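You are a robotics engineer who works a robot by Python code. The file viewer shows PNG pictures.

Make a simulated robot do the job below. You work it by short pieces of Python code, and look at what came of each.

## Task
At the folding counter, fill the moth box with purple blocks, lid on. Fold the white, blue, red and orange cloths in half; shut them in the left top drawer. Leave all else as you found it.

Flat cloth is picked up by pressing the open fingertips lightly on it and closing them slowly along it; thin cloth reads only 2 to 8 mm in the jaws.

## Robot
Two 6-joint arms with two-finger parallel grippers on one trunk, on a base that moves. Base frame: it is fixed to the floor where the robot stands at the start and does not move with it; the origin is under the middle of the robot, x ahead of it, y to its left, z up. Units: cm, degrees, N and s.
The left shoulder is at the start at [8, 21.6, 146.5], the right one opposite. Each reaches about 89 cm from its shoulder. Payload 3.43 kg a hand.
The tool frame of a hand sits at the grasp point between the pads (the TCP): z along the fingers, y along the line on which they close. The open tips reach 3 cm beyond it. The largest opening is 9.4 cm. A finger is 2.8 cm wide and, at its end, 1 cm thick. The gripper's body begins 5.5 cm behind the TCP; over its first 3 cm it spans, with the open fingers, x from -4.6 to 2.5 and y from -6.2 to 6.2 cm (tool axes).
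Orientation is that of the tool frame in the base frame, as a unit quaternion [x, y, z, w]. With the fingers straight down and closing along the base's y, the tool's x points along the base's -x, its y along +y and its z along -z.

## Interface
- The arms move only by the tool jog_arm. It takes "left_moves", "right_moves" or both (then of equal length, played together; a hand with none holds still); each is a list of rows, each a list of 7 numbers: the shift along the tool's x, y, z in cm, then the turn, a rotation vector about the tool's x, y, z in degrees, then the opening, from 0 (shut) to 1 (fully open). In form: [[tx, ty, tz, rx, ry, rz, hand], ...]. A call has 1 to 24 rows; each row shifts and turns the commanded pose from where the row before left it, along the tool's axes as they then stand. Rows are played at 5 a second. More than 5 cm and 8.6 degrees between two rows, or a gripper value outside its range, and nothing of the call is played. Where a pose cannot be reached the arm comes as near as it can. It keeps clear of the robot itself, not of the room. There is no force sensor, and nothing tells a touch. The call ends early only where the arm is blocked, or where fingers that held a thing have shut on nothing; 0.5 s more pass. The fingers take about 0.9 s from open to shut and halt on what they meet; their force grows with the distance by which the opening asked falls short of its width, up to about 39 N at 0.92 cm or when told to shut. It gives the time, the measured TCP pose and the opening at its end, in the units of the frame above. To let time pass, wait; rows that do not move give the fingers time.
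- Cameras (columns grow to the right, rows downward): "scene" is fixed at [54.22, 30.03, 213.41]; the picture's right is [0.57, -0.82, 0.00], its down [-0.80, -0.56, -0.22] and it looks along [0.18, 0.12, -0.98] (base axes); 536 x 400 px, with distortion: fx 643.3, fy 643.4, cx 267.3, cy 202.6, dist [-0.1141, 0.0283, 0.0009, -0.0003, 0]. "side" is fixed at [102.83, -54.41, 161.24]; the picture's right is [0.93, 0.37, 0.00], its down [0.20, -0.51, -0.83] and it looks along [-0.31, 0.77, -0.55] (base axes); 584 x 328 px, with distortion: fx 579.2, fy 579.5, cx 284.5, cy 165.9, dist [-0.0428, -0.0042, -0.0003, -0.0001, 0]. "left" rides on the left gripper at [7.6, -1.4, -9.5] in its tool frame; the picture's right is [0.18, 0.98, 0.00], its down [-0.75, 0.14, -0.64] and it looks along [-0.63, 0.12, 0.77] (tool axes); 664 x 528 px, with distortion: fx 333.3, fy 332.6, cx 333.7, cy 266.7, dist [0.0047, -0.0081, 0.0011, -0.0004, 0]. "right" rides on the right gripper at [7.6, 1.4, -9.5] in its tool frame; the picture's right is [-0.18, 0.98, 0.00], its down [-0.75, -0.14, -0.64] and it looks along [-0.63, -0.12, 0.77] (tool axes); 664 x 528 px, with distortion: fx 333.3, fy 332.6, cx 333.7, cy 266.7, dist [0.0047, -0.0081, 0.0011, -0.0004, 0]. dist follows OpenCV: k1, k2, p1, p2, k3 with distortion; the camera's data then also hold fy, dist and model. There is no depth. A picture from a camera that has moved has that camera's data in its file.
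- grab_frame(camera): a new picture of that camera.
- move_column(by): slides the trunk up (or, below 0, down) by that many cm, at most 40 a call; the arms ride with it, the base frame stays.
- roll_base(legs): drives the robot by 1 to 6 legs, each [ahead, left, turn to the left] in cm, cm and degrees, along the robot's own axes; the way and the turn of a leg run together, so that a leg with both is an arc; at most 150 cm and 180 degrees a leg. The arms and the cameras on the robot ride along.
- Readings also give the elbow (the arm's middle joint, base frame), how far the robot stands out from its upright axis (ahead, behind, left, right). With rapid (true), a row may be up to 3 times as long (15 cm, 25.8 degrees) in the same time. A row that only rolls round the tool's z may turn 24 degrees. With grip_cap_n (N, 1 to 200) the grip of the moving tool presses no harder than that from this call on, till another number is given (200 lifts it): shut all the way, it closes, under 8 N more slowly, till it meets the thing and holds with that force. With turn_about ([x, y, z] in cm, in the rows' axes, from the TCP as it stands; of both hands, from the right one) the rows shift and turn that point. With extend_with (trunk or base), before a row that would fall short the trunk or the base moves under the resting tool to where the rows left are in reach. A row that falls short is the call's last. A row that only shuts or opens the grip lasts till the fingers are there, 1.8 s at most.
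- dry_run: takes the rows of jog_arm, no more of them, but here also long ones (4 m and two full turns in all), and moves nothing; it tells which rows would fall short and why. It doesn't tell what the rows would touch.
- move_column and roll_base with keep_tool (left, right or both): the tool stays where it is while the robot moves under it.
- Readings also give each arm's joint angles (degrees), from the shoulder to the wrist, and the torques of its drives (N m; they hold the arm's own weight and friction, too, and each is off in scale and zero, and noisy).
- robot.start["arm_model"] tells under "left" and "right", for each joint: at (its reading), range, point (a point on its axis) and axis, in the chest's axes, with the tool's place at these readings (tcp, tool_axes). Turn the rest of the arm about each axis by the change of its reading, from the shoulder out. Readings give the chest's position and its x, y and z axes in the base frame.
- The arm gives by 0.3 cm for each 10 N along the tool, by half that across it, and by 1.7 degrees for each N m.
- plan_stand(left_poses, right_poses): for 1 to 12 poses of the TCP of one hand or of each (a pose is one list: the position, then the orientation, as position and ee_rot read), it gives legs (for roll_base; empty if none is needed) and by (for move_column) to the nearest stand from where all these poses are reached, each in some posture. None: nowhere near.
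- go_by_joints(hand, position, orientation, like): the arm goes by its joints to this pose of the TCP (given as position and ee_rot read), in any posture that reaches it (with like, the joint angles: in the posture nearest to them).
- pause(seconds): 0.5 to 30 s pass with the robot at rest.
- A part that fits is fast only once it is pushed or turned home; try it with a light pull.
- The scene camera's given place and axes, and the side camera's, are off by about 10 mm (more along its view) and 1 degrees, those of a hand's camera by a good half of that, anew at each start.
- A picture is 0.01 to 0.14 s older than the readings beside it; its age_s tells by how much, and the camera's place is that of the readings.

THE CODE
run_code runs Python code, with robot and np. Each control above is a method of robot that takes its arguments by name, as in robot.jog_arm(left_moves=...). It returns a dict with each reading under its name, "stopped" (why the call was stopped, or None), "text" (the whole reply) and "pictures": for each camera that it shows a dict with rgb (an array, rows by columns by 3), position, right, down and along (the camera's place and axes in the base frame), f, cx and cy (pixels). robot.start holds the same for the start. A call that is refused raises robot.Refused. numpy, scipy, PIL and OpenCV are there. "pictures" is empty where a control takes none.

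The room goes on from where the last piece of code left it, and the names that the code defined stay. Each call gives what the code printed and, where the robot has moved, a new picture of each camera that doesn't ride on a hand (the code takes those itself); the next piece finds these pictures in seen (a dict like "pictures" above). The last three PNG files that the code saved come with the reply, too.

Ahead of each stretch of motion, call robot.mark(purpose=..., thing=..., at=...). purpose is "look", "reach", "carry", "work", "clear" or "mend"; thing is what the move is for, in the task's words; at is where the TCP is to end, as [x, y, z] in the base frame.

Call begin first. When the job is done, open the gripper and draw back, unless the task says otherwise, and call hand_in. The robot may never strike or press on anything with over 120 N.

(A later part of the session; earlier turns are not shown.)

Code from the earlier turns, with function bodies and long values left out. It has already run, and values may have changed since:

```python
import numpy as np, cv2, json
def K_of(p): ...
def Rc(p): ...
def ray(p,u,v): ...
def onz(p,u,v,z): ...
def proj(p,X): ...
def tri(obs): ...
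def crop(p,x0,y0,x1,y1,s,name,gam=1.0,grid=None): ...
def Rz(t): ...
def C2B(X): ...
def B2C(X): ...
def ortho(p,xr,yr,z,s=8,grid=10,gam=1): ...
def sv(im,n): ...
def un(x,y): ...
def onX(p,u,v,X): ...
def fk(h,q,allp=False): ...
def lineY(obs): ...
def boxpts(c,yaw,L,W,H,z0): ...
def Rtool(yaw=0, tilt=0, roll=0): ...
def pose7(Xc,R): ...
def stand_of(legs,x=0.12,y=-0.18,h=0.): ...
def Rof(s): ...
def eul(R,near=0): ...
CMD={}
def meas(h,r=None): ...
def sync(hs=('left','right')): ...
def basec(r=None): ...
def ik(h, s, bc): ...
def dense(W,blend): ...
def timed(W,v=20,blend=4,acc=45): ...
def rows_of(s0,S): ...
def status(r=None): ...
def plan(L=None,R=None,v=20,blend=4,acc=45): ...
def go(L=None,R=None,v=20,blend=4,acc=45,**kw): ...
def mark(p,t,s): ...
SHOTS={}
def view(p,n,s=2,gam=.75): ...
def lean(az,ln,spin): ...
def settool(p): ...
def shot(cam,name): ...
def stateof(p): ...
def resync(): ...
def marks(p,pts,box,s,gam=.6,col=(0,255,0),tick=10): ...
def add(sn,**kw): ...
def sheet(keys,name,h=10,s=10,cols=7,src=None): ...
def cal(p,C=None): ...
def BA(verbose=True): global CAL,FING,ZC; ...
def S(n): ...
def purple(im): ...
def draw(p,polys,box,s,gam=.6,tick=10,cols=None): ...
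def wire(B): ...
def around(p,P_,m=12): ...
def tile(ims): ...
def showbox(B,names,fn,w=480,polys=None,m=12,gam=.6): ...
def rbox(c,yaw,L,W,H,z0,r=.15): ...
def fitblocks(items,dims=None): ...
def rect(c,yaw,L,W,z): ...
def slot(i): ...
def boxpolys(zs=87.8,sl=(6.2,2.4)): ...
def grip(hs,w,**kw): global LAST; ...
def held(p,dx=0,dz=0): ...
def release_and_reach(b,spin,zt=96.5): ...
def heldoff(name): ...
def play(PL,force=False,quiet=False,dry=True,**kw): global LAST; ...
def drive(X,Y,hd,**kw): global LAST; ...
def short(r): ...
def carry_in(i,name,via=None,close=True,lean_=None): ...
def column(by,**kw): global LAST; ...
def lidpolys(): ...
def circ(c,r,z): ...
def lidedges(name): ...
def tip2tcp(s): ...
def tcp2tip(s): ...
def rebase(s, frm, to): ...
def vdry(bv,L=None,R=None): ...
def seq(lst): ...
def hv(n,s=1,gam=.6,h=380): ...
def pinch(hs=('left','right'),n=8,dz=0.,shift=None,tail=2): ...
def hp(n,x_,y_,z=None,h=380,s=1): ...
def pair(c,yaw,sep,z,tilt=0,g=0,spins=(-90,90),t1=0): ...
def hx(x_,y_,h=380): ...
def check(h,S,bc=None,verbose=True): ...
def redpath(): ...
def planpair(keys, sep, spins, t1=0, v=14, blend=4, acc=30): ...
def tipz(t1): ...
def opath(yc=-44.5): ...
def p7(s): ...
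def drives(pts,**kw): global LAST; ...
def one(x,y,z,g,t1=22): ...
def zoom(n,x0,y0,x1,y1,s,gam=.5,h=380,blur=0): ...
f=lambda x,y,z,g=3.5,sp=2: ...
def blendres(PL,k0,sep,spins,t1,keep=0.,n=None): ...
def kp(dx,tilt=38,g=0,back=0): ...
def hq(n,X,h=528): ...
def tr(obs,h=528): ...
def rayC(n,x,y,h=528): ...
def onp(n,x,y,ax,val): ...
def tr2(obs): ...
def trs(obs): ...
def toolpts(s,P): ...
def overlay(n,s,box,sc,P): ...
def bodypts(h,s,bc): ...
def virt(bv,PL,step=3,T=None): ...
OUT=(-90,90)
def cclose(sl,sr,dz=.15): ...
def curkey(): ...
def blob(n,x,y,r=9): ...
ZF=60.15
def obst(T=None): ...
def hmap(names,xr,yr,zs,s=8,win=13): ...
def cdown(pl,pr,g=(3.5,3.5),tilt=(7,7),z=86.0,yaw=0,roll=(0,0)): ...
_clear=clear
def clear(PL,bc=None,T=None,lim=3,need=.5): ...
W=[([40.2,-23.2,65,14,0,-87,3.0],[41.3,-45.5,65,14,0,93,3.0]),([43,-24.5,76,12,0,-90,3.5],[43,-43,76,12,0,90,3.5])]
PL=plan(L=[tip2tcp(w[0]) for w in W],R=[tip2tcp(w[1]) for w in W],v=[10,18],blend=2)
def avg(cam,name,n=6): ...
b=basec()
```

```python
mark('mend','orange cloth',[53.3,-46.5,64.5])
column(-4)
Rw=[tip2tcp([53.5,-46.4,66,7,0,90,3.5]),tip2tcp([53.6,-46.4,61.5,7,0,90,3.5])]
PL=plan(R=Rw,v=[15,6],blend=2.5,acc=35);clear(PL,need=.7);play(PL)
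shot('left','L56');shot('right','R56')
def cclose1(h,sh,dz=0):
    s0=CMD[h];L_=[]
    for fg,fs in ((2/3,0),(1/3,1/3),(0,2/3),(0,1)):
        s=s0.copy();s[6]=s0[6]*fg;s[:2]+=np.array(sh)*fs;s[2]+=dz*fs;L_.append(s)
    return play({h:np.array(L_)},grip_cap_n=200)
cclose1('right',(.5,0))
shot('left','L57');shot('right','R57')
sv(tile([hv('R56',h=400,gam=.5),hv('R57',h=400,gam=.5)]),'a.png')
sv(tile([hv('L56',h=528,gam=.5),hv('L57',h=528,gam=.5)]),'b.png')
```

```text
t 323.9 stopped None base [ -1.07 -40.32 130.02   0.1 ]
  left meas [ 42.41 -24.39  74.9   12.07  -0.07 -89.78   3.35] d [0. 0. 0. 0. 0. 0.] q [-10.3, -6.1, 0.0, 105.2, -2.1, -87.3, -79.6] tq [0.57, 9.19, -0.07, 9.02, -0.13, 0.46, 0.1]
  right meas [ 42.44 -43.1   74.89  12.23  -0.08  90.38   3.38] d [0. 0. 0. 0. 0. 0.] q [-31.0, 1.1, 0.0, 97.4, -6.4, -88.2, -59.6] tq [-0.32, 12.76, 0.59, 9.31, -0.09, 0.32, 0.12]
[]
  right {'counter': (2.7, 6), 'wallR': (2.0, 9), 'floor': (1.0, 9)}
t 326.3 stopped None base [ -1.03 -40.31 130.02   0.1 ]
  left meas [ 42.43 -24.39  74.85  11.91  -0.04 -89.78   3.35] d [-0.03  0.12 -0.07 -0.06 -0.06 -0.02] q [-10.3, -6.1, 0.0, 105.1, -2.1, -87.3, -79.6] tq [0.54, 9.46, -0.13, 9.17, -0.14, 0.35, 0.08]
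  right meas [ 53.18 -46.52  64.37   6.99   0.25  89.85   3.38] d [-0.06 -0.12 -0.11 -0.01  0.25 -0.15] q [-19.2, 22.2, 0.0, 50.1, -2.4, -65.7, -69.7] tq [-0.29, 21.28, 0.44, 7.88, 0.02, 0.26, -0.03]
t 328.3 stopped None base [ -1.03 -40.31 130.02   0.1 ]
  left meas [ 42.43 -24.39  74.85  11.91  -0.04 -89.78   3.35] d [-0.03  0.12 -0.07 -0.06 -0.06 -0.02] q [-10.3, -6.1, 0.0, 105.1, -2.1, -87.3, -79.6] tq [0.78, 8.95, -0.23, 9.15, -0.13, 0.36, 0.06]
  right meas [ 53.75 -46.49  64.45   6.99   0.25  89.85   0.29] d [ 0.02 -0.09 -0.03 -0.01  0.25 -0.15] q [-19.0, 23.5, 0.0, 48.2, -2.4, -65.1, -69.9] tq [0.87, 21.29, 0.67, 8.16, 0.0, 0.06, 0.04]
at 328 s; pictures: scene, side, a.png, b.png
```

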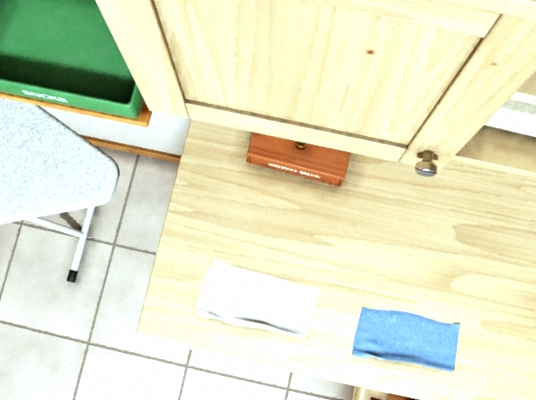

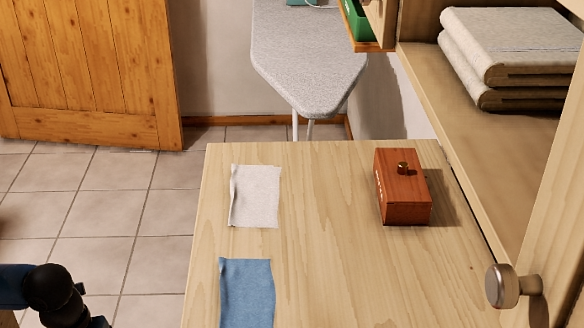

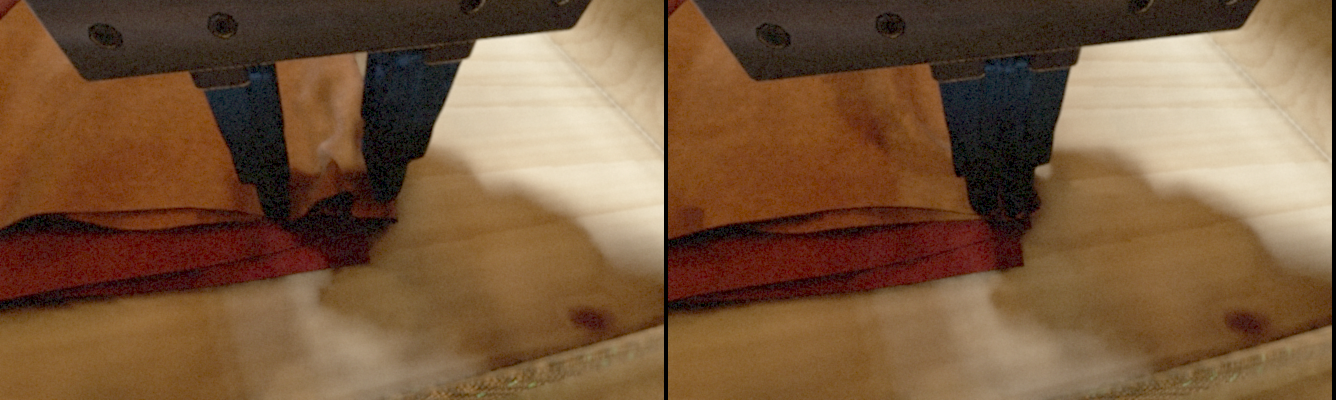

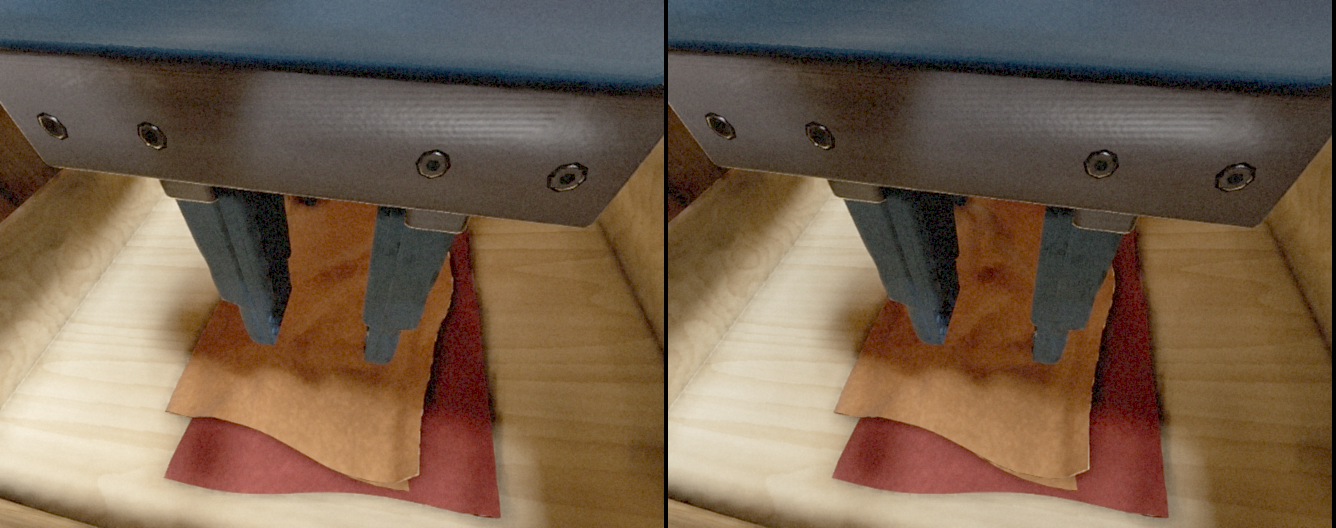

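```python
Rw=[tip2tcp([55.2,-46.3,62.4,10,0,90,0]),tip2tcp([56.3,-46.2,61.9,12,0,90,0])]
PL=plan(R=Rw,v=5,blend=1,acc=25);clear(PL,need=1);play(PL)
avg('left','L58',3);avg('right','R58',3)
sv(tile([hv('L58',h=528,gam=.5),hv('R58',h=528,gam=.5)]),'a.png')
sv(tile([ortho(S(n),(32,62),(-50,-16),ZF+.8,s=20,grid=5,gam=.5) for n in ('L56','L58')]),'b.png')
sv(tile([ortho(S(n),(36,62),(-53,-34),ZF+.8,s=24,grid=5,gam=.5) for n in ('R56','R57','R58')]),'c.png')
```

```text
right {'counter': (2.0, 3), 'wallR': (1.9, 3), 'floor': (1.5, 0)}
t 329.4 stopped None base [ -1.01 -40.31 130.02   0.1 ]
  left meas [ 42.44 -24.39  74.84  11.91  -0.04 -89.78   3.35] d [-0.02  0.12 -0.08 -0.06 -0.06 -0.02] q [-10.3, -6.1, 0.0, 105.1, -2.1, -87.3, -79.6] tq [0.62, 9.05, 0.03, 9.29, -0.13, 0.35, 0.09]
  right meas [ 55.69 -46.34  64.79  11.81   0.27  89.83   0.29] d [ 0.01 -0.14 -0.04 -0.19  0.27 -0.17] q [-19.0, 24.0, 0.0, 47.6, -4.2, -60.4, -69.1] tq [-0.1, 20.7, 0.05, 8.64, -0.07, 0.23, 0.02]
at 329 s; pictures: scene, side, a.png, b.png, c.png
```

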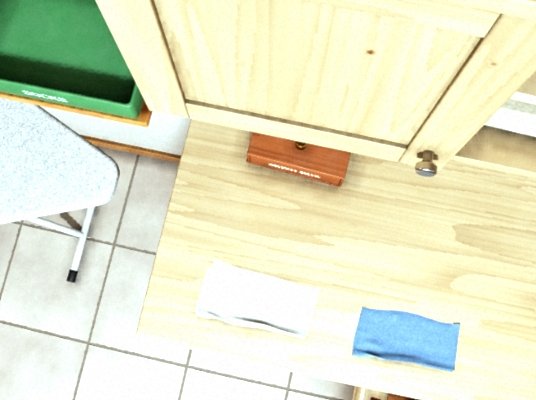

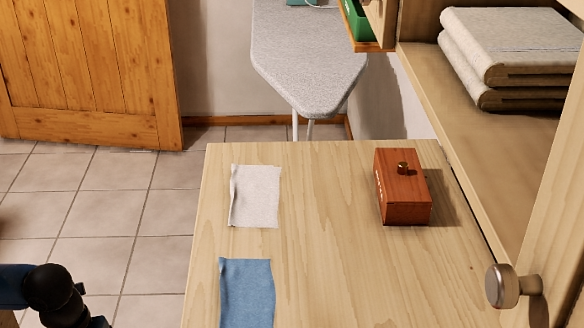

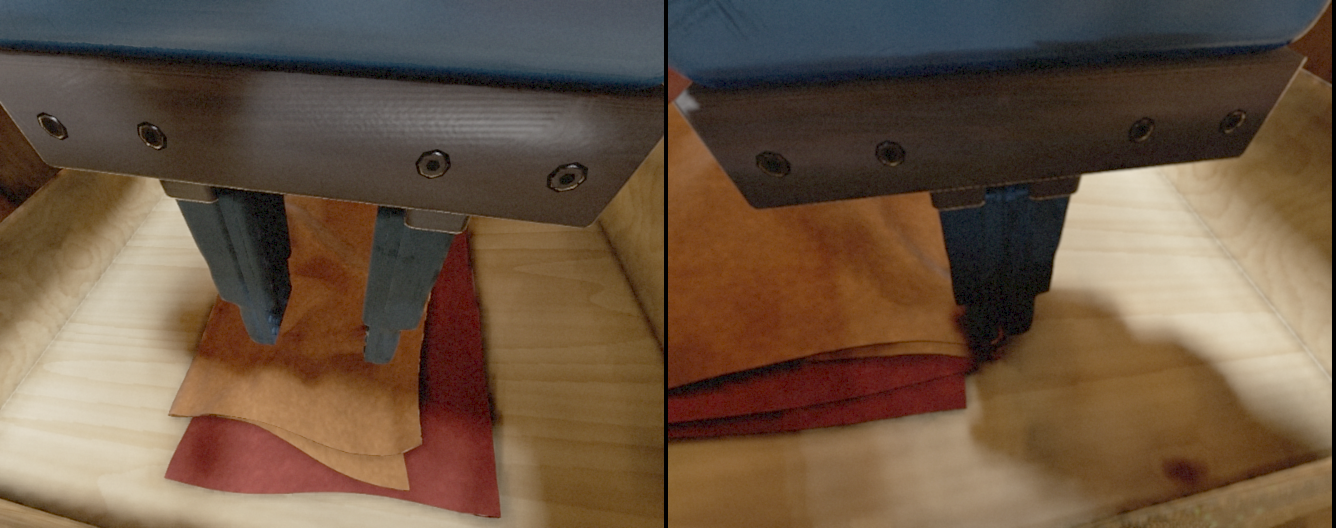

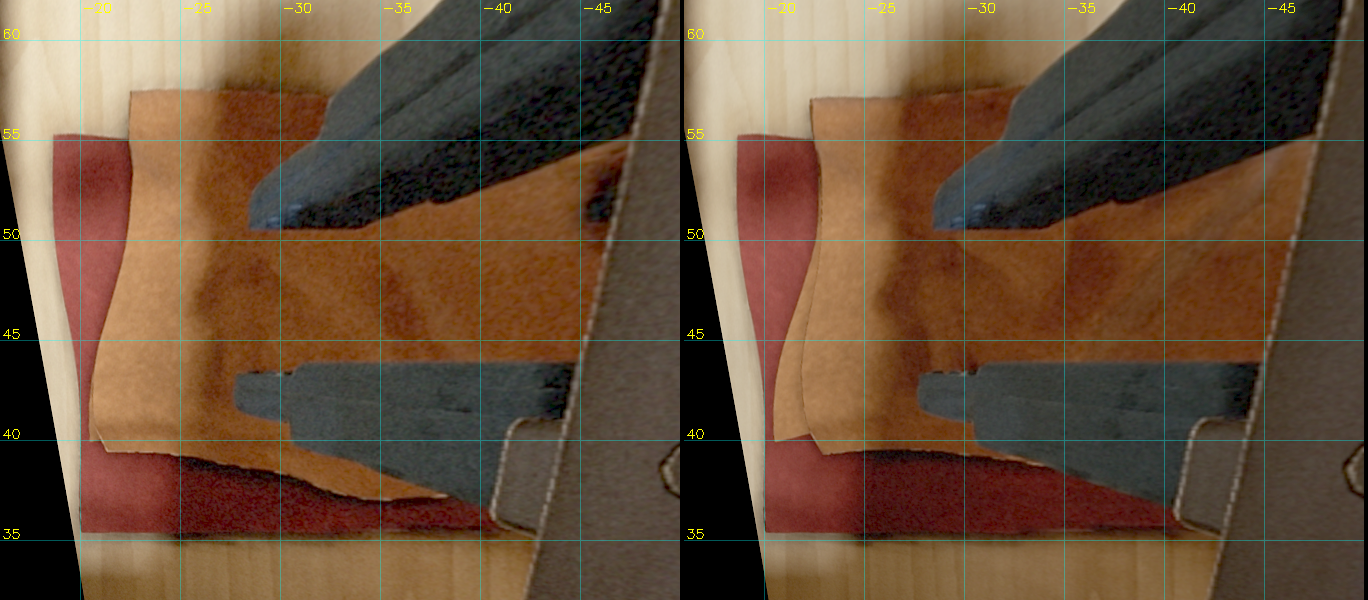

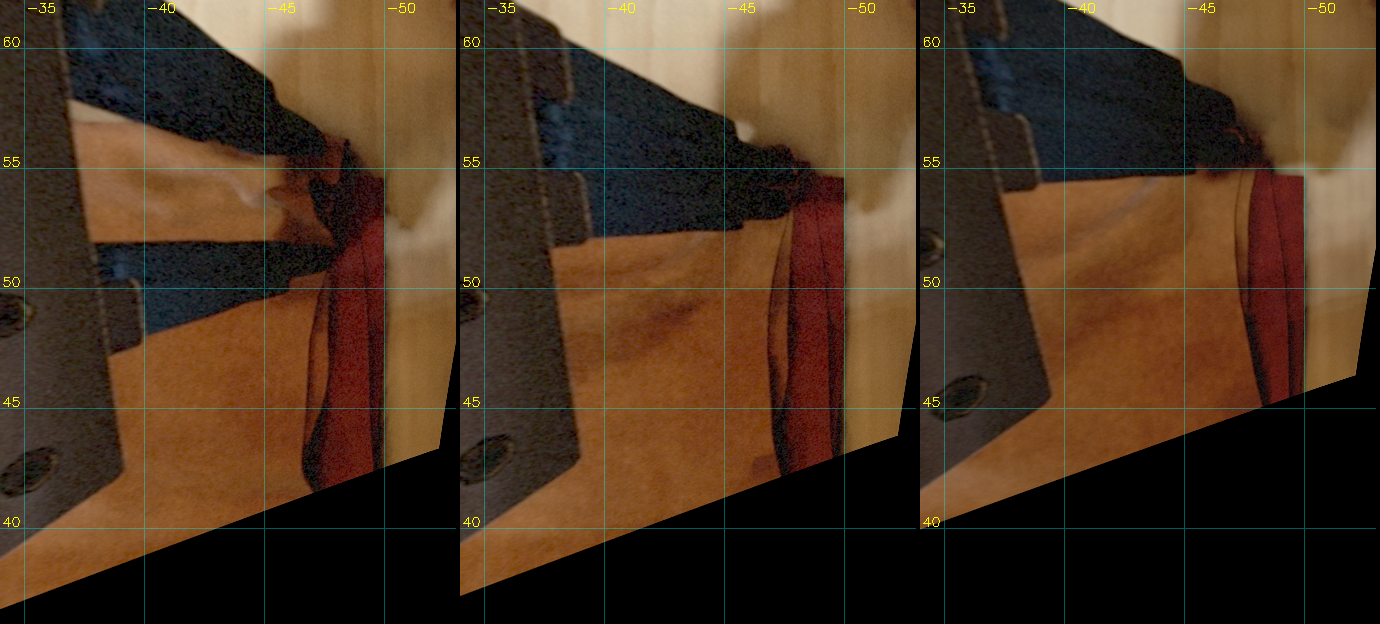

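```python
mark('clear','orange cloth',[50,-42,80])
grip('right',1.5)
l0=CMD['left'].copy()
rd=pair([61.8,-30],0,15.3,89.5,7,3.5,OUT)   # the trunk then rises by 6
Lw=[l0,tip2tcp([45,-23.5,76,12,0,-90,3.4]),tip2tcp([53,-22.5,89.5,9,0,-90,3.5]),rd[0]]
Rw=[tip2tcp([56.0,-46.2,66,13,0,90,1.5]),tip2tcp([50.5,-42,77,13,0,90,3.0]),tip2tcp([53,-38.5,89.5,9,0,90,3.5]),rd[1]]
PL=plan(L=Lw[:3],R=Rw[:3],v=[10,20,20],blend=3)
clear(PL,need=1);check('left',PL['left']);check('right',PL['right'])
PL=plan(L=Lw[:2],R=Rw[:2],v=[10,20],blend=3);play(PL)
avg('left','L59',3);avg('right','R59',3)
sv(tile([hv('L59',h=528,gam=.5),hv('R59',h=528,gam=.5)]),'a.png')
sv(tile([ortho(S('L59'),(30,64),(-38,-14),ZF+.8,s=22,grid=5,gam=.5),ortho(S('R59'),(30,64),(-56,-32),ZF+.8,s=22,grid=5,gam=.5)]),'b.png')
```

```text
grip [1.51] t 330.2 None
  left {}
  right {'counter': (0.6, 3), 'wallR': (2.7, 0), 'floor': (2.1, 0)}
Traceback (most recent call last):
  File "code134", line 8, in <module>
    clear(PL,need=1);check('left',PL['left']);check('right',PL['right'])
    ~~~~~^^^^^^^^^^^
  File "code128", line 13, in clear
    if worst<need: raise RuntimeError('too close')
                   ^^^^^^^^^^^^^^^^^^^^^^^^^^^^^^^
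RuntimeError: too close
at 330 s; pictures: scene, side
```

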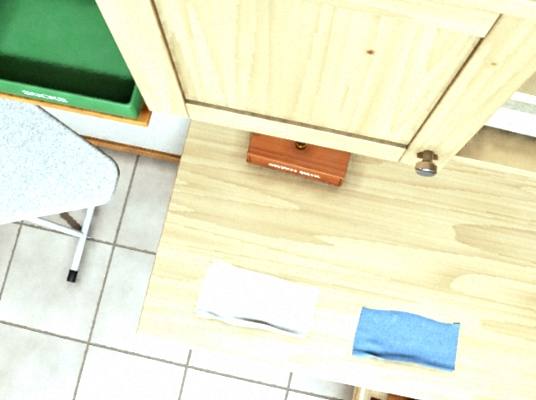

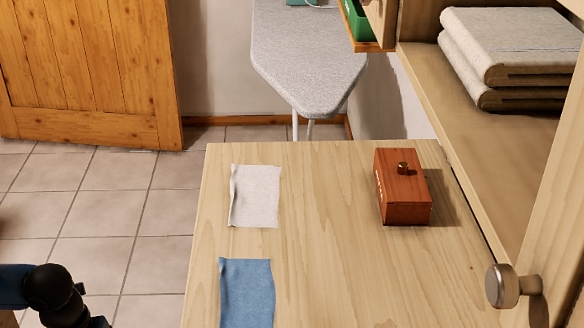

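```python
Lw=[l0,tip2tcp([46,-23.5,78,12,0,-90,3.4])]
Rw=[tip2tcp([56.0,-46.2,65.2,17,0,90,1.5]),tip2tcp([47,-42,78,13,0,90,3.4])]
PL=plan(L=Lw,R=Rw,v=[10,20],blend=2);clear(PL,need=1.4);play(PL)
avg('left','L59',3);avg('right','R59',3)
sv(tile([hv('L59',h=528,gam=.5),hv('R59',h=528,gam=.5)]),'a.png')
sv(tile([ortho(S('L59'),(30,64),(-38,-14),ZF+.8,s=22,grid=5,gam=.5),ortho(S('R59'),(30,64),(-56,-32),ZF+.8,s=22,grid=5,gam=.5)]),'b.png')
```

```text
left {}
  right {'counter': (2.0, 2), 'wallR': (2.6, 0), 'floor': (2.2, 0)}
t 332.2 stopped None base [ -1.03 -40.3  130.02   0.1 ]
  left meas [ 45.36 -23.4   80.84  11.97  -0.19 -90.28   3.35] d [-0.02  0.1  -0.09 -0.03 -0.19 -0.28] q [-7.8, -0.6, 0.0, 110.2, -1.5, -97.7, -82.9] tq [0.78, 11.55, 0.02, 9.03, -0.13, 0.36, 0.07]
  right meas [ 46.37 -42.09  80.89  13.09   0.02  89.89   3.31] d [ 0.05 -0.09 -0.03  0.09  0.02 -0.11] q [-29.5, 7.8, 0.0, 100.1, -6.4, -96.3, -61.6] tq [0.29, 16.58, 0.68, 9.42, 0.06, 0.21, 0.01]
at 332 s; pictures: scene, side, a.png, b.png
```

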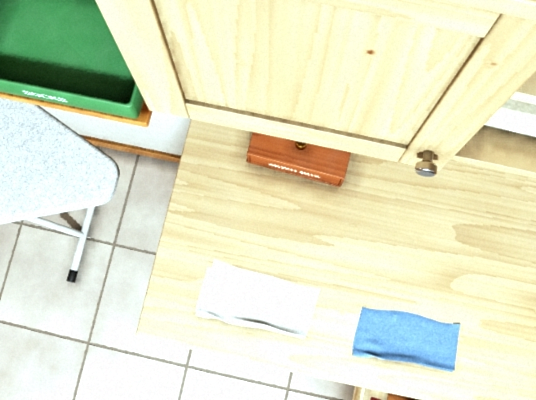

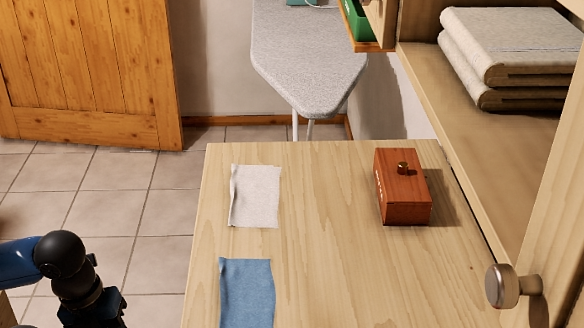

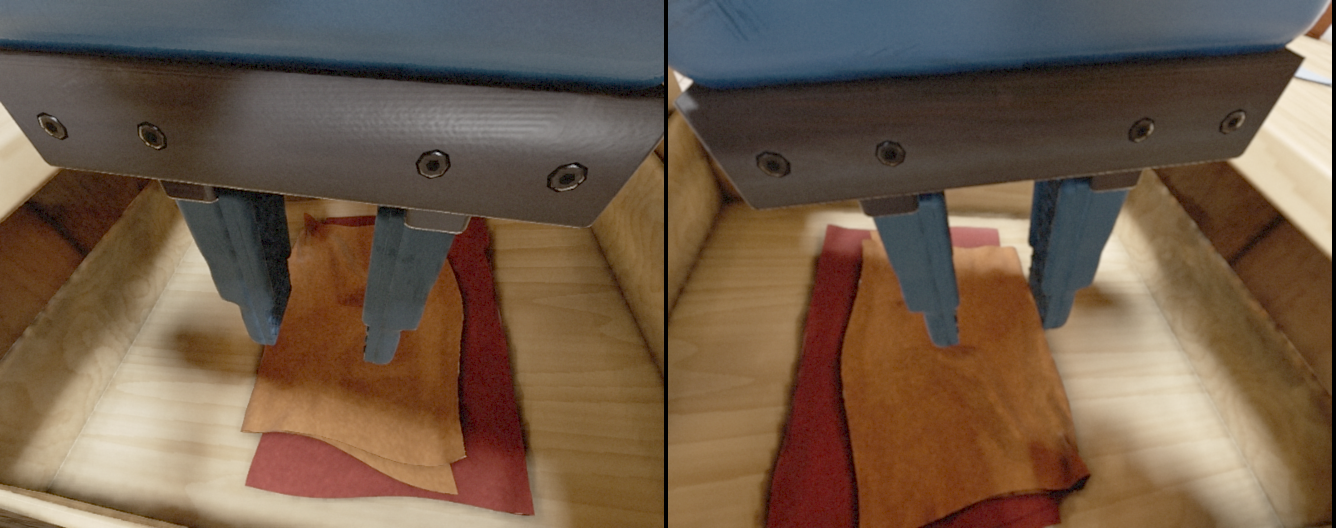

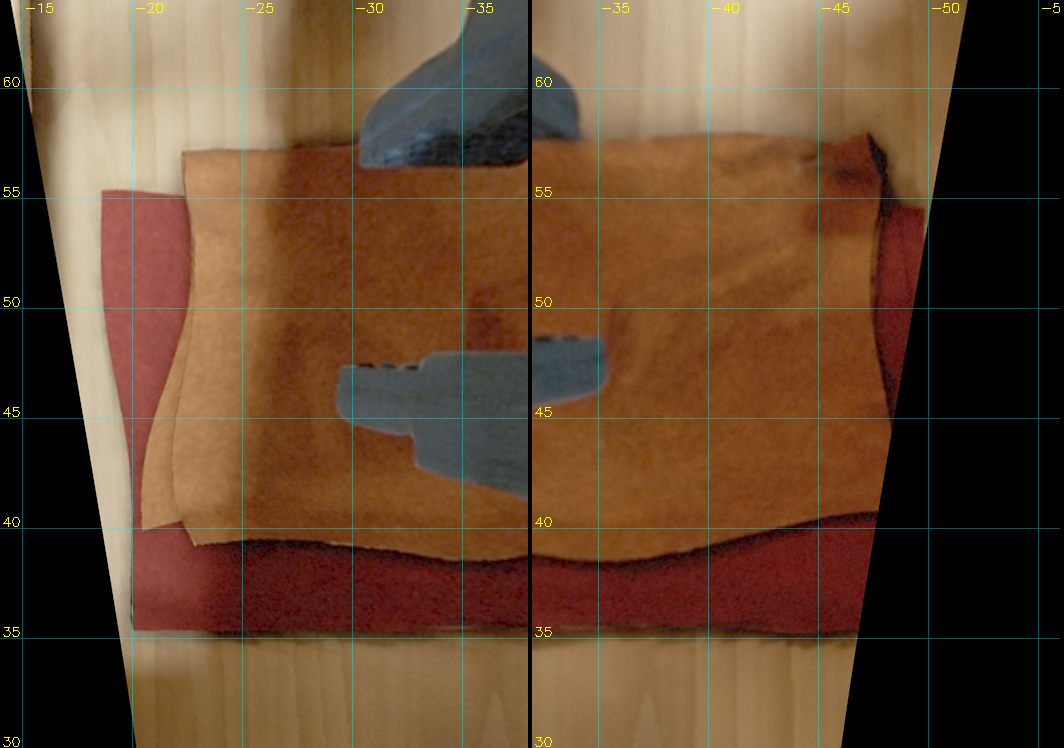

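```python
bw=np.array([-1,3,138,0.]);bd=np.array([-1,-25,138,0.])
PLa=planpair([[65.5,11.3,86.1,0,7,0],[64.5,11.3,92,0,17,0],[59,10,98,.3,26,0],[52.5,-1,96,.6,27,0]],15.3,OUT,v=14)
for h in PLa: check(h,PLa[h],bw)
PLb=planpair([[52.5,-29,96,.6,27,0],[55.3,-34.5,84,.6,30,0],[56,-34.5,73.5,.6,30,0],[46,-34.5,63.8,.6,28,0],[44,-34.5,62.9,.6,25,0]],15.3,OUT,v=14,blend=2)
for h in PLb: check(h,PLb[h],bd)
_clear(PLb,bd)
mark('reach','white cloth',[64.5,11.3,89])
column(8)
b=basec();rd=[rebase(s,bw,b) for s in pair([62.3,11.3],0,15.3,95.5,7,3.5,OUT)]
mid=[tip2tcp([52,-22.8,93.5,9,0,-90,3.5]),tip2tcp([52.5,-39,93.5,9,0,90,3.5])]
PL=plan(L=[mid[0],rd[0]],R=[mid[1],rd[1]],v=20,blend=6);clear(PL,need=2);play(PL)
drives([(-1,3,0)])
avg('left','L60',3);avg('right','R60',3);shot('scene','sc60');shot('side','sd60')
sv(tile([hv('L60',h=528),hv('R60',h=528)]),'a.png')
sv(tile([ortho(S('L60'),(58,80),(8,28),ZC+.3,s=30,grid=5,gam=.9),ortho(S('R60'),(58,80),(-6,14),ZC+.3,s=30,grid=5,gam=.9)]),'b.png')
```

```text
left n 12 min [-27.  11.   0.  62. -12. -98. -84.  44. 103.] max [ -6.  34.   0. 112.  -1. -88. -66.  62. 110.] ok []
right n 12 min [-26.   7.   0.  44. -11. -98. -77.  42. 102.] max [-16.  44.   0. 117.  -3. -81. -67.  66. 115.] ok []
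left n 17 min [-41.  10.   0.  51. -26. -97. -66.  45. 103.] max [-28.  16.   0. 111. -13. -43. -33.  65. 104.] ok []
right n 17 min [-15.  -5.   0.  68.  -7. -96. -83.  42. 102.] max [ -7.   6.   0. 116.  -3. -38. -78.  60. 102.] ok []
  left {'counter': (1.6, 9), 'wallL': (1.4, 16), 'floor': (2.3, 16)}
  right {'counter': (1.6, 9), 'panel': (2.0, 16), 'wallR': (1.6, 16), 'floor': (2.3, 16)}
t 333.8 stopped None base [ -1.03 -40.31 138.01   0.1 ]
  left meas [ 45.27 -23.38  88.78  11.91  -0.09 -90.29   3.35] d [0. 0. 0. 0. 0. 0.] q [-7.8, -0.7, 0.0, 110.2, -1.5, -97.6, -82.9] tq [0.75, 11.91, -0.18, 9.19, -0.1, 0.22, 0.06]
  right meas [ 46.36 -42.1   88.88  13.12   0.18  89.87   3.31] d [0. 0. 0. 0. 0. 0.] q [-29.5, 7.8, 0.0, 100.1, -6.4, -96.4, -61.6] tq [0.17, 16.31, 0.3, 9.27, -0.11, 0.18, -0.03]
[]
  left {}
  right {}
t 335.8 stopped None base [ -1.03 -40.31 138.01   0.1 ]
  left meas [ 61.86 -24.1   98.57   6.93  -0.06 -89.88   3.35] d [-0.02  0.15  0.08 -0.07 -0.07  0.02] q [-5.9, 31.9, 0.0, 82.5, -0.6, -107.5, -84.3] tq [0.65, 23.55, -0.05, 9.07, -0.1, 0.34, 0.07]
  right meas [ 62.04 -39.71  98.44   6.71   0.06  89.86   3.31] d [ 0.14 -0.16 -0.05 -0.29  0.04 -0.24] q [-22.7, 39.3, 0.0, 69.2, -2.6, -102.2, -67.8] tq [-0.07, 27.47, 0.26, 10.01, -0.07, 0.19, 0.0]
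t 338.9 stopped None base [ -1.     3.04 138.01   0.08]
  left meas [ 61.94  19.27  98.6    7.03   0.01 -89.89   3.35] d [0. 0. 0. 0. 0. 0.] q [-5.9, 31.9, 0.0, 82.4, -0.6, -107.4, -84.3] tq [0.62, 24.37, -0.03, 8.64, -0.25, 0.17, 0.12]
  right meas [62.03  3.66 98.43  6.81  0.12 89.79  3.31] d [0. 0. 0. 0. 0. 0.] q [-22.7, 39.2, 0.0, 69.3, -2.7, -102.2, -67.7] tq [-0.29, 27.62, 0.55, 9.36, 0.08, 0.12, 0.08]
[67.0, 36.0, 33.0, 37.0] []
at 339 s; pictures: scene, side, a.png, b.png
```

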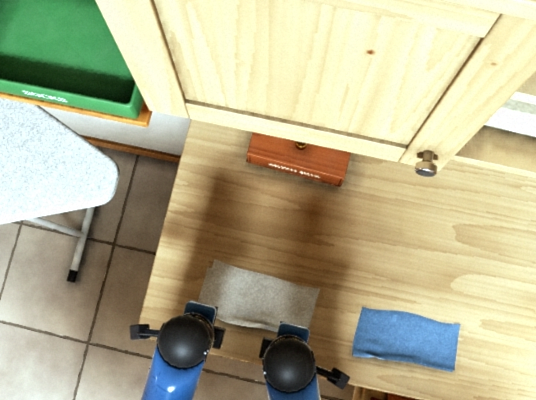

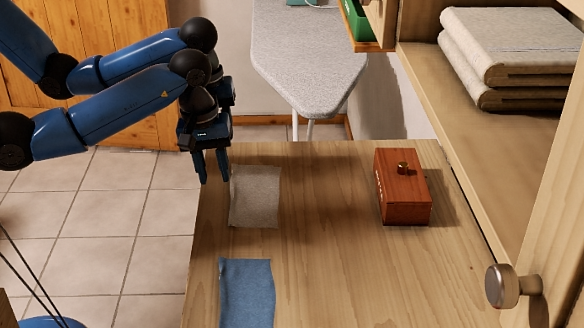

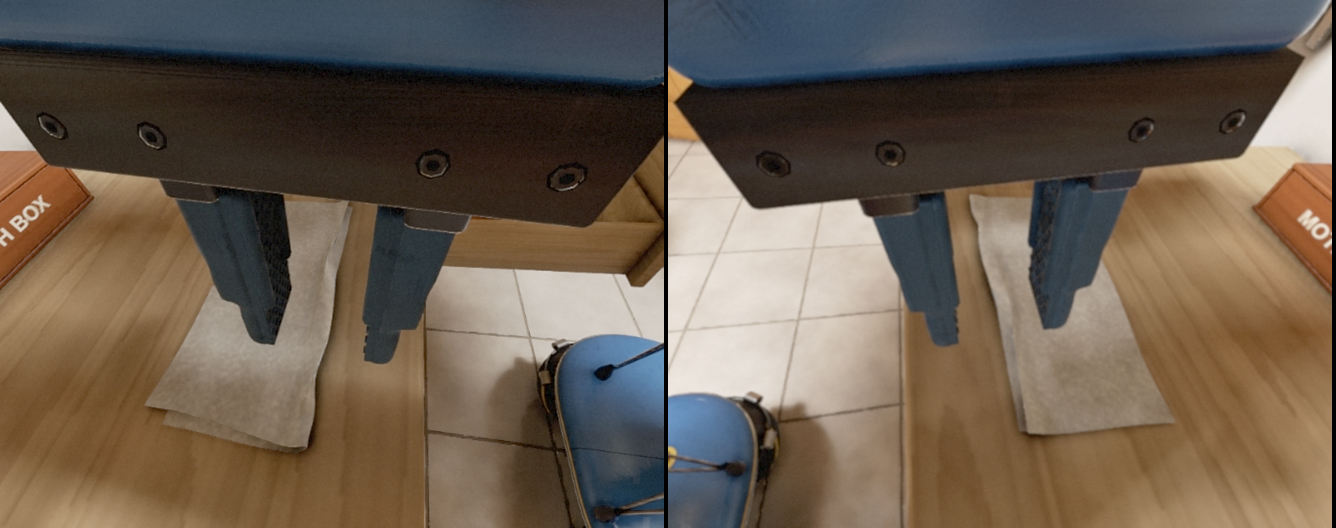

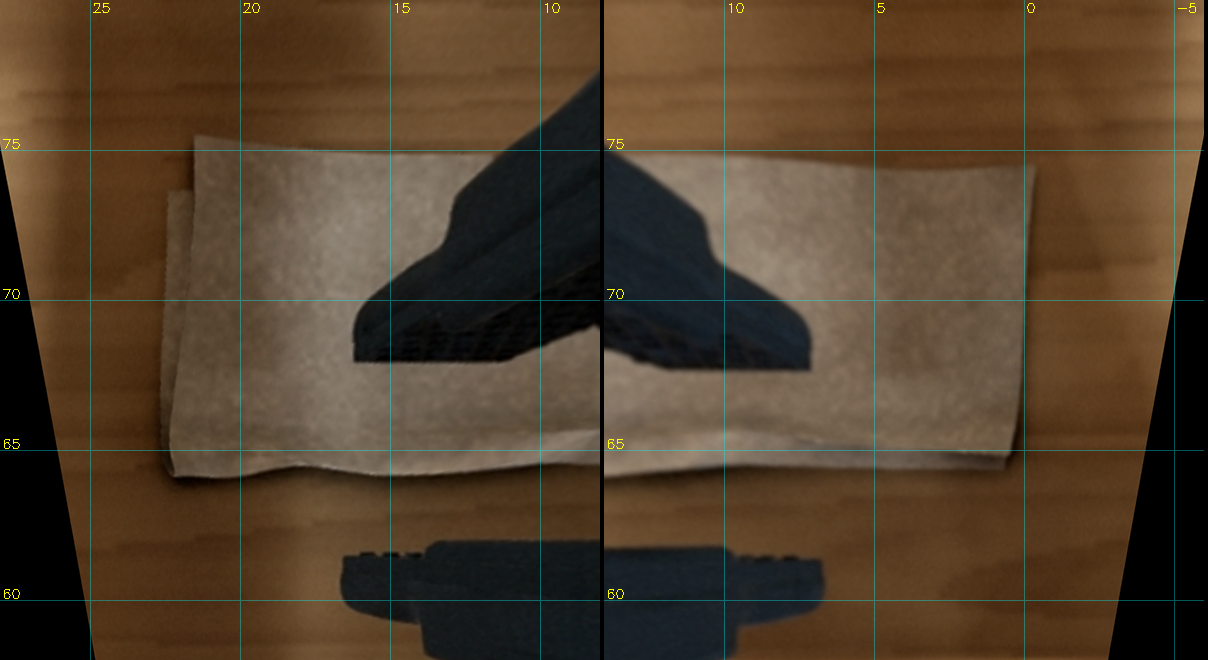

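```python
sv(tile([zoom('L60',240,330,350,470,5.5,gam=.9,h=528),zoom('R60',310,320,420,460,5.5,gam=.9,h=528)]),'a.png')
sv(marks(S('sd34'),[],(215,150,300,240),9,1.2,tick=10),'b.png')
sv(tile([zoom('L33',0,300,160,480,4.5,gam=1.5,h=528),zoom('L32',0,240,230,350,3.5,gam=1.5,h=528)]),'c.png')
```

```text
at 339 s; pictures: a.png, b.png, c.png
```

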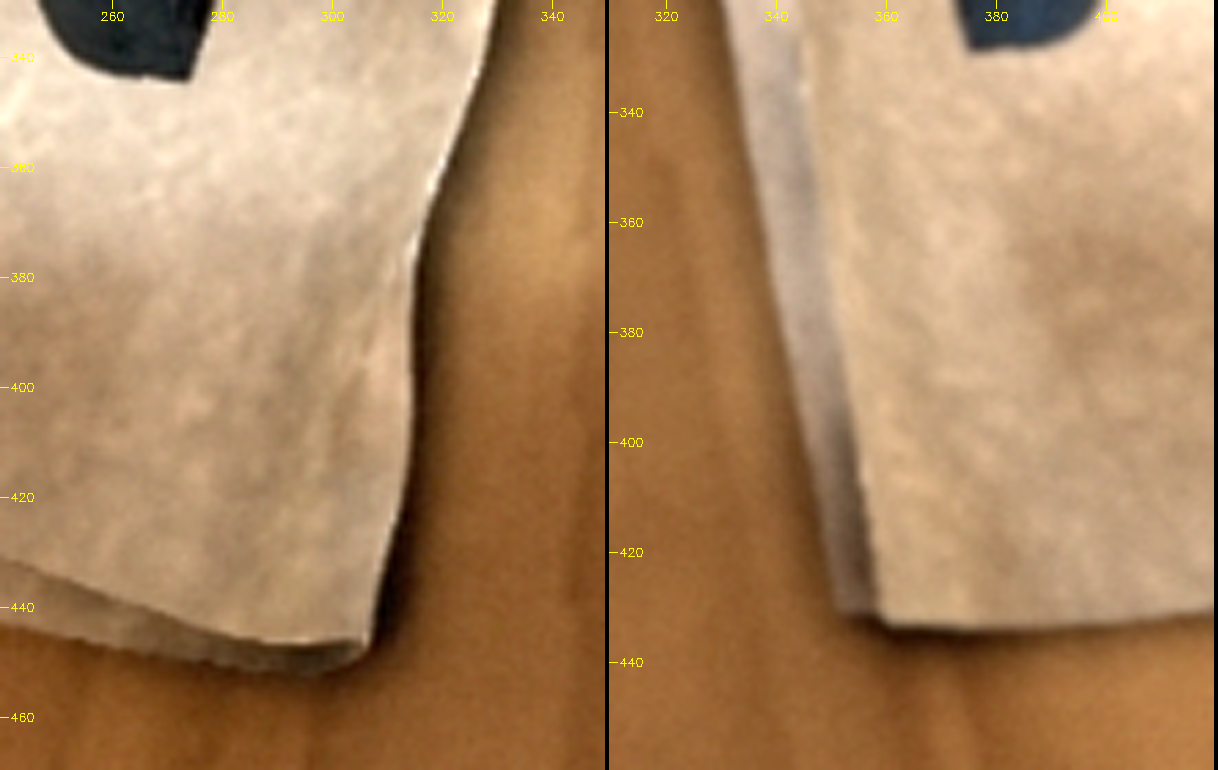

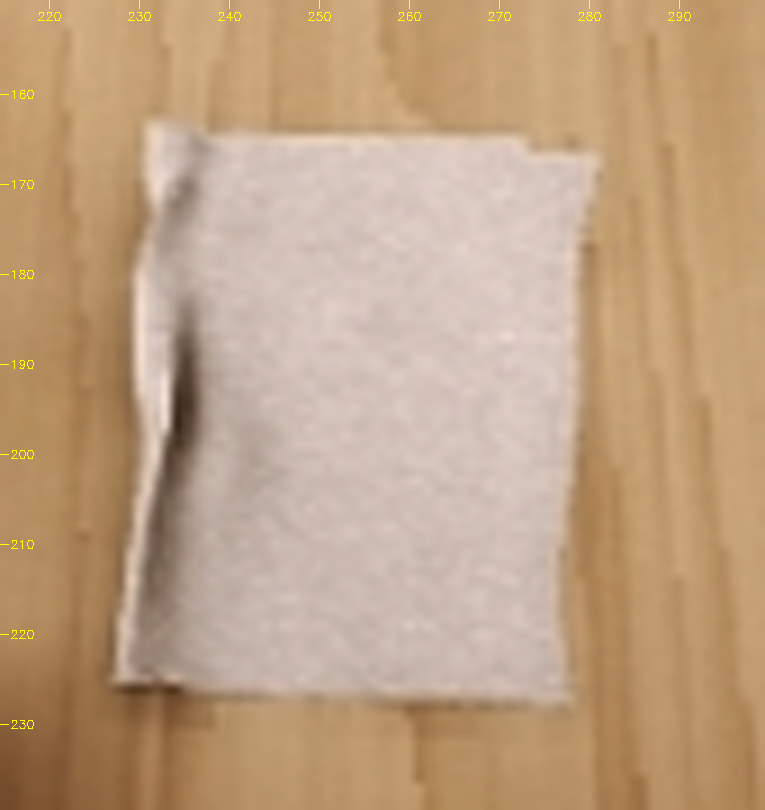

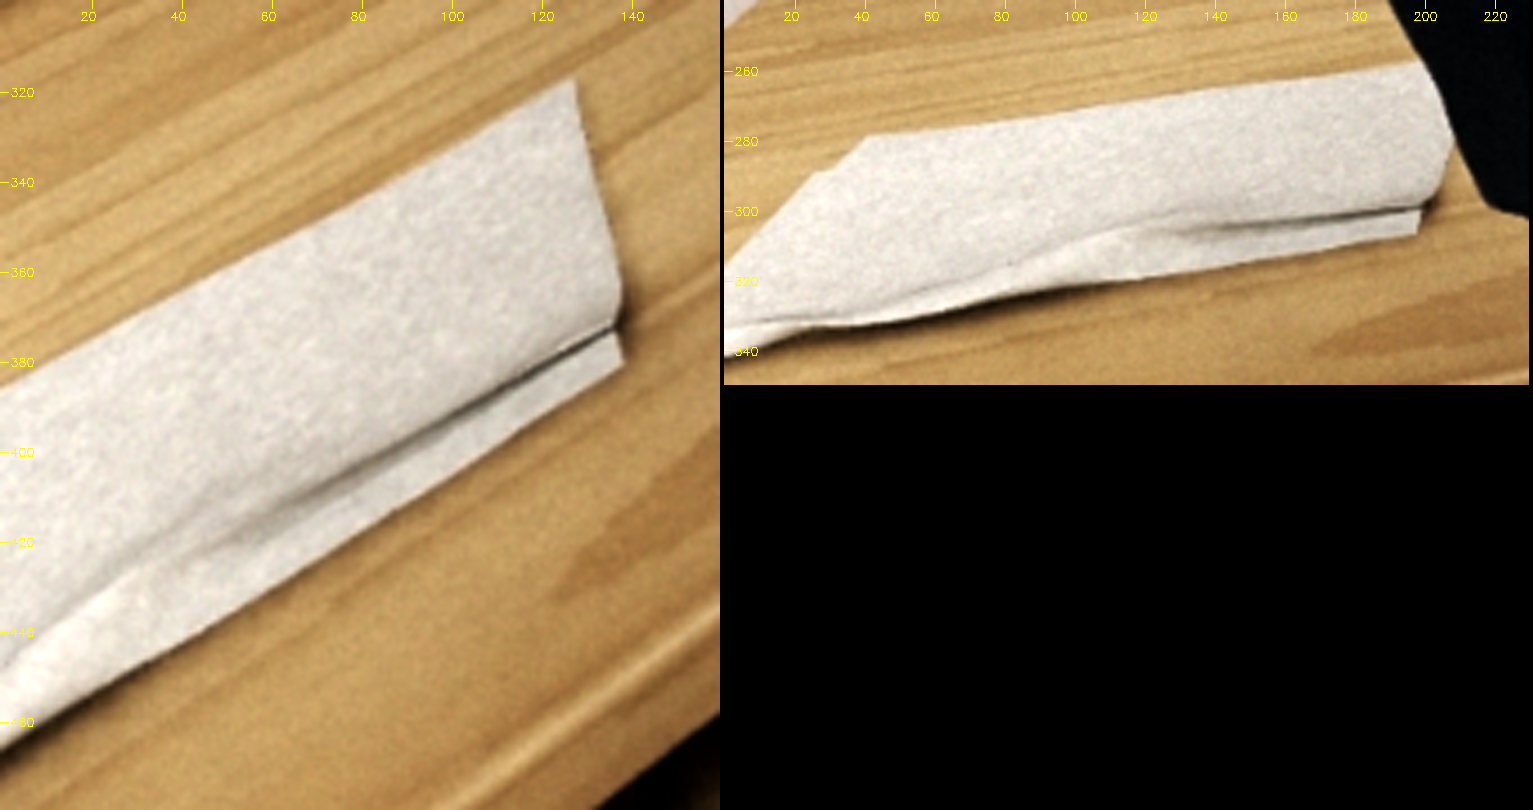

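```python
mark('reach','white cloth',[64.5,11.4,89])
cdown((64.85,19.0),(64.85,3.8),g=(3.5,3.5),tilt=(7,7),z=86.0)
shot('left','L61');shot('right','R61')
mark('work','white cloth',[65.3,11.4,89])
cclose((.7,0),(1.0,0),dz=.1)
shot('left','L62');shot('right','R62')
sv(tile([hv('L61',h=400),hv('R61',h=400)]),'a.png')
sv(tile([hv('L62',h=400),hv('R62',h=400)]),'b.png')
sv(tile([zoom('L62',240,160,380,310,5,gam=.8,h=400),zoom('R62',270,140,410,290,5,gam=.8,h=400)]),'c.png')
```

```text
t 340.8 stopped None base [ -1.18   3.31 138.03   0.1 ]
  left meas [ 64.4   19.32  89.26   7.09  -0.09 -89.88   3.35] d [-0.08  0.32  0.28  0.09 -0.09  0.12] q [-5.9, 34.1, 0.0, 61.6, -0.6, -88.7, -84.1] tq [0.6, 21.02, -0.17, 6.3, 0.05, 0.39, 0.06]
  right meas [64.48  3.92 89.28  6.77 -0.04 89.86  3.31] d [-0.01  0.12  0.3  -0.23 -0.04 -0.14] q [-21.8, 44.0, 0.0, 43.7, -2.6, -81.4, -67.7] tq [-0.3, 24.11, 0.7, 7.41, -0.06, 0.02, 0.01]
t 342.4 stopped None base [ -1.1    3.31 138.01   0.1 ]
  left meas [ 65.04  19.33  89.14   7.38   0.1  -89.89   0.18] d [-0.14  0.33  0.06  0.38  0.1   0.11] q [-5.9, 35.2, 0.0, 59.5, -0.8, -87.5, -84.2] tq [0.73, 24.01, -0.01, 8.19, -0.28, 0.42, 0.11]
  right meas [65.46  4.   89.15  6.97  0.09 89.95  0.18] d [-0.02  0.2   0.07 -0.03  0.09 -0.05] q [-21.5, 47.0, 0.0, 38.0, -2.5, -78.5, -68.0] tq [0.17, 28.39, 0.43, 8.25, -0.23, 0.12, 0.02]
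at 342 s; pictures: scene, side, a.png, b.png, c.png
```

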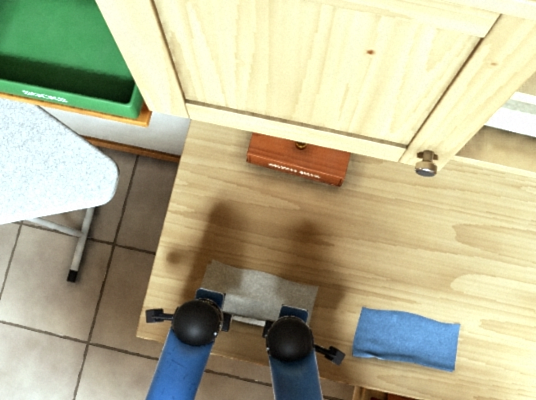

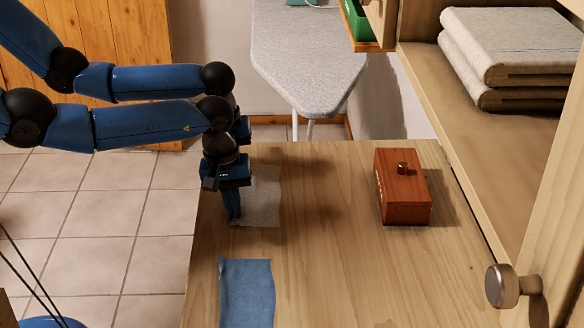

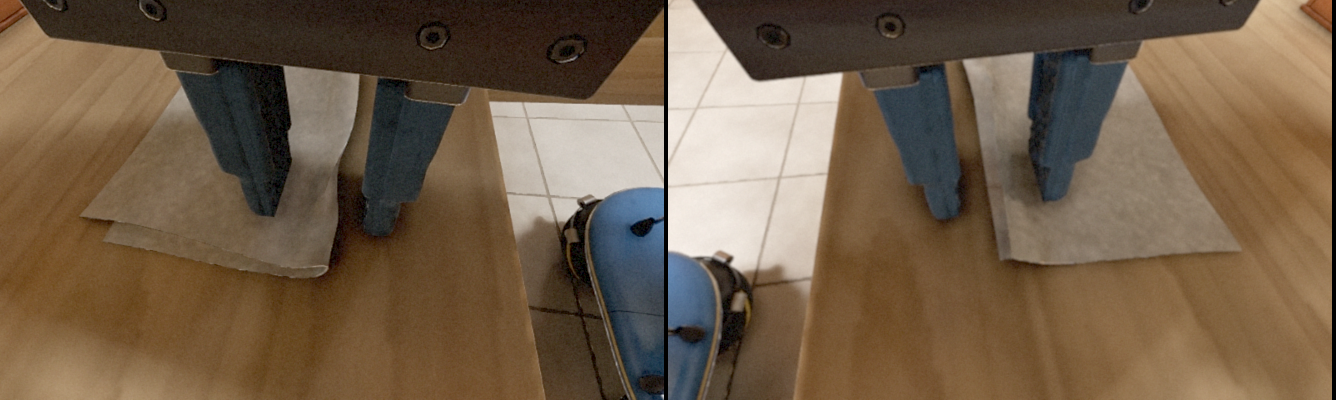

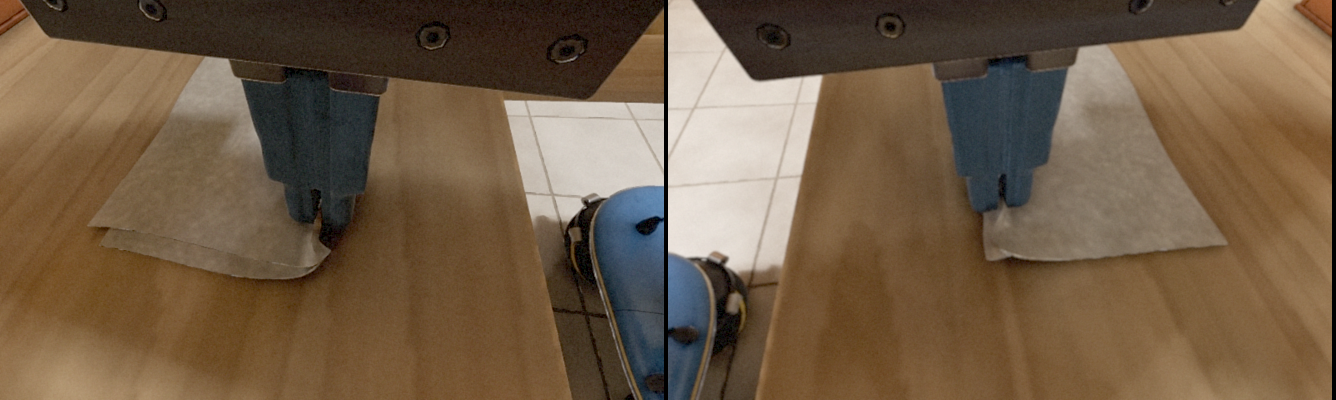

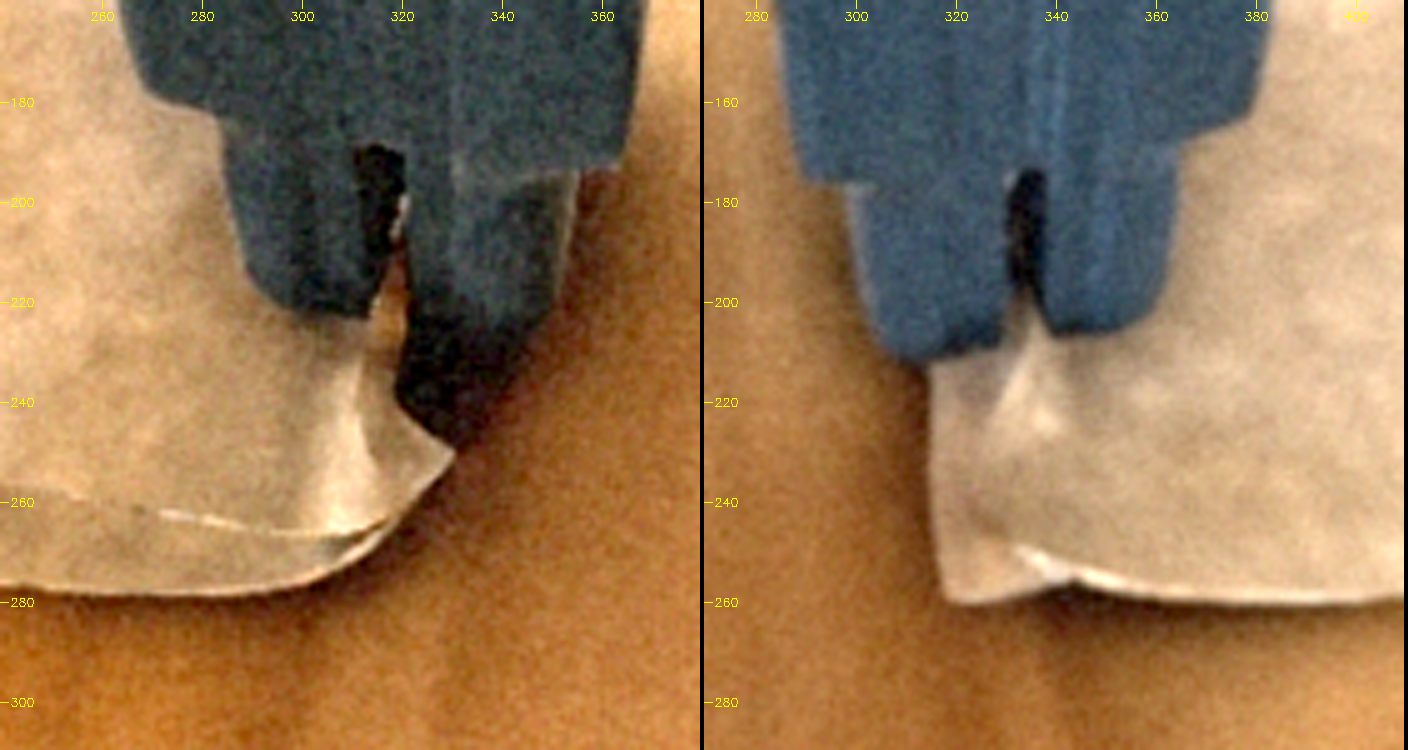

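```python
k0,sep=curkey();print(k0,sep)
keys=[k0,[65.2,k0[1],89,k0[3],12,0],[63.3,k0[1],93,0,17,0]]
PL=blendres(planpair(keys,sep,OUT,v=11,blend=3),k0,sep,OUT,0)
mark('carry','white cloth',[44,-34.5,65.7])
play(PL)
avg('left','L63',2);avg('right','R63',2);shot('scene','sc63');shot('side','sd63')
sv(tile([zoom('L63',170,300,400,500,3.2,gam=.8,h=528),zoom('R63',270,290,500,490,3.2,gam=.8,h=528)]),'a.png')
sv(tile([ortho(S('L63'),(58,78),(12,28),ZC+.2,s=30,grid=5,gam=.9),ortho(S('R63'),(58,78),(-6,10),ZC+.2,s=30,grid=5,gam=.9)]),'b.png')
```

```text
[np.float64(65.69999999999999), np.float64(11.4), np.float64(86.1), np.float64(1.1306909512379604), np.float64(7.0), np.float64(0.0)] 15.202960238058902
t 344.9 stopped None base [ -0.99   3.33 138.01   0.1 ]
  left meas [ 62.36  19.26  95.79  16.98  -0.14 -89.89   0.18] d [-0.06  0.26 -0.08 -0.02 -0.14  0.11] q [-6.6, 25.4, 0.0, 86.7, -1.8, -95.2, -83.8] tq [0.51, 21.8, -0.05, 9.51, -0.2, 0.58, 0.1]
  right meas [62.44  3.95 95.79 17.    0.   89.99  0.18] d [ 0.02  0.15 -0.08 -0.    0.   -0.01] q [-24.1, 32.8, 0.0, 74.4, -6.9, -91.6, -67.0] tq [0.33, 26.33, 0.65, 9.11, -0.08, 0.37, -0.07]
at 345 s; pictures: scene, side, a.png, b.png
```

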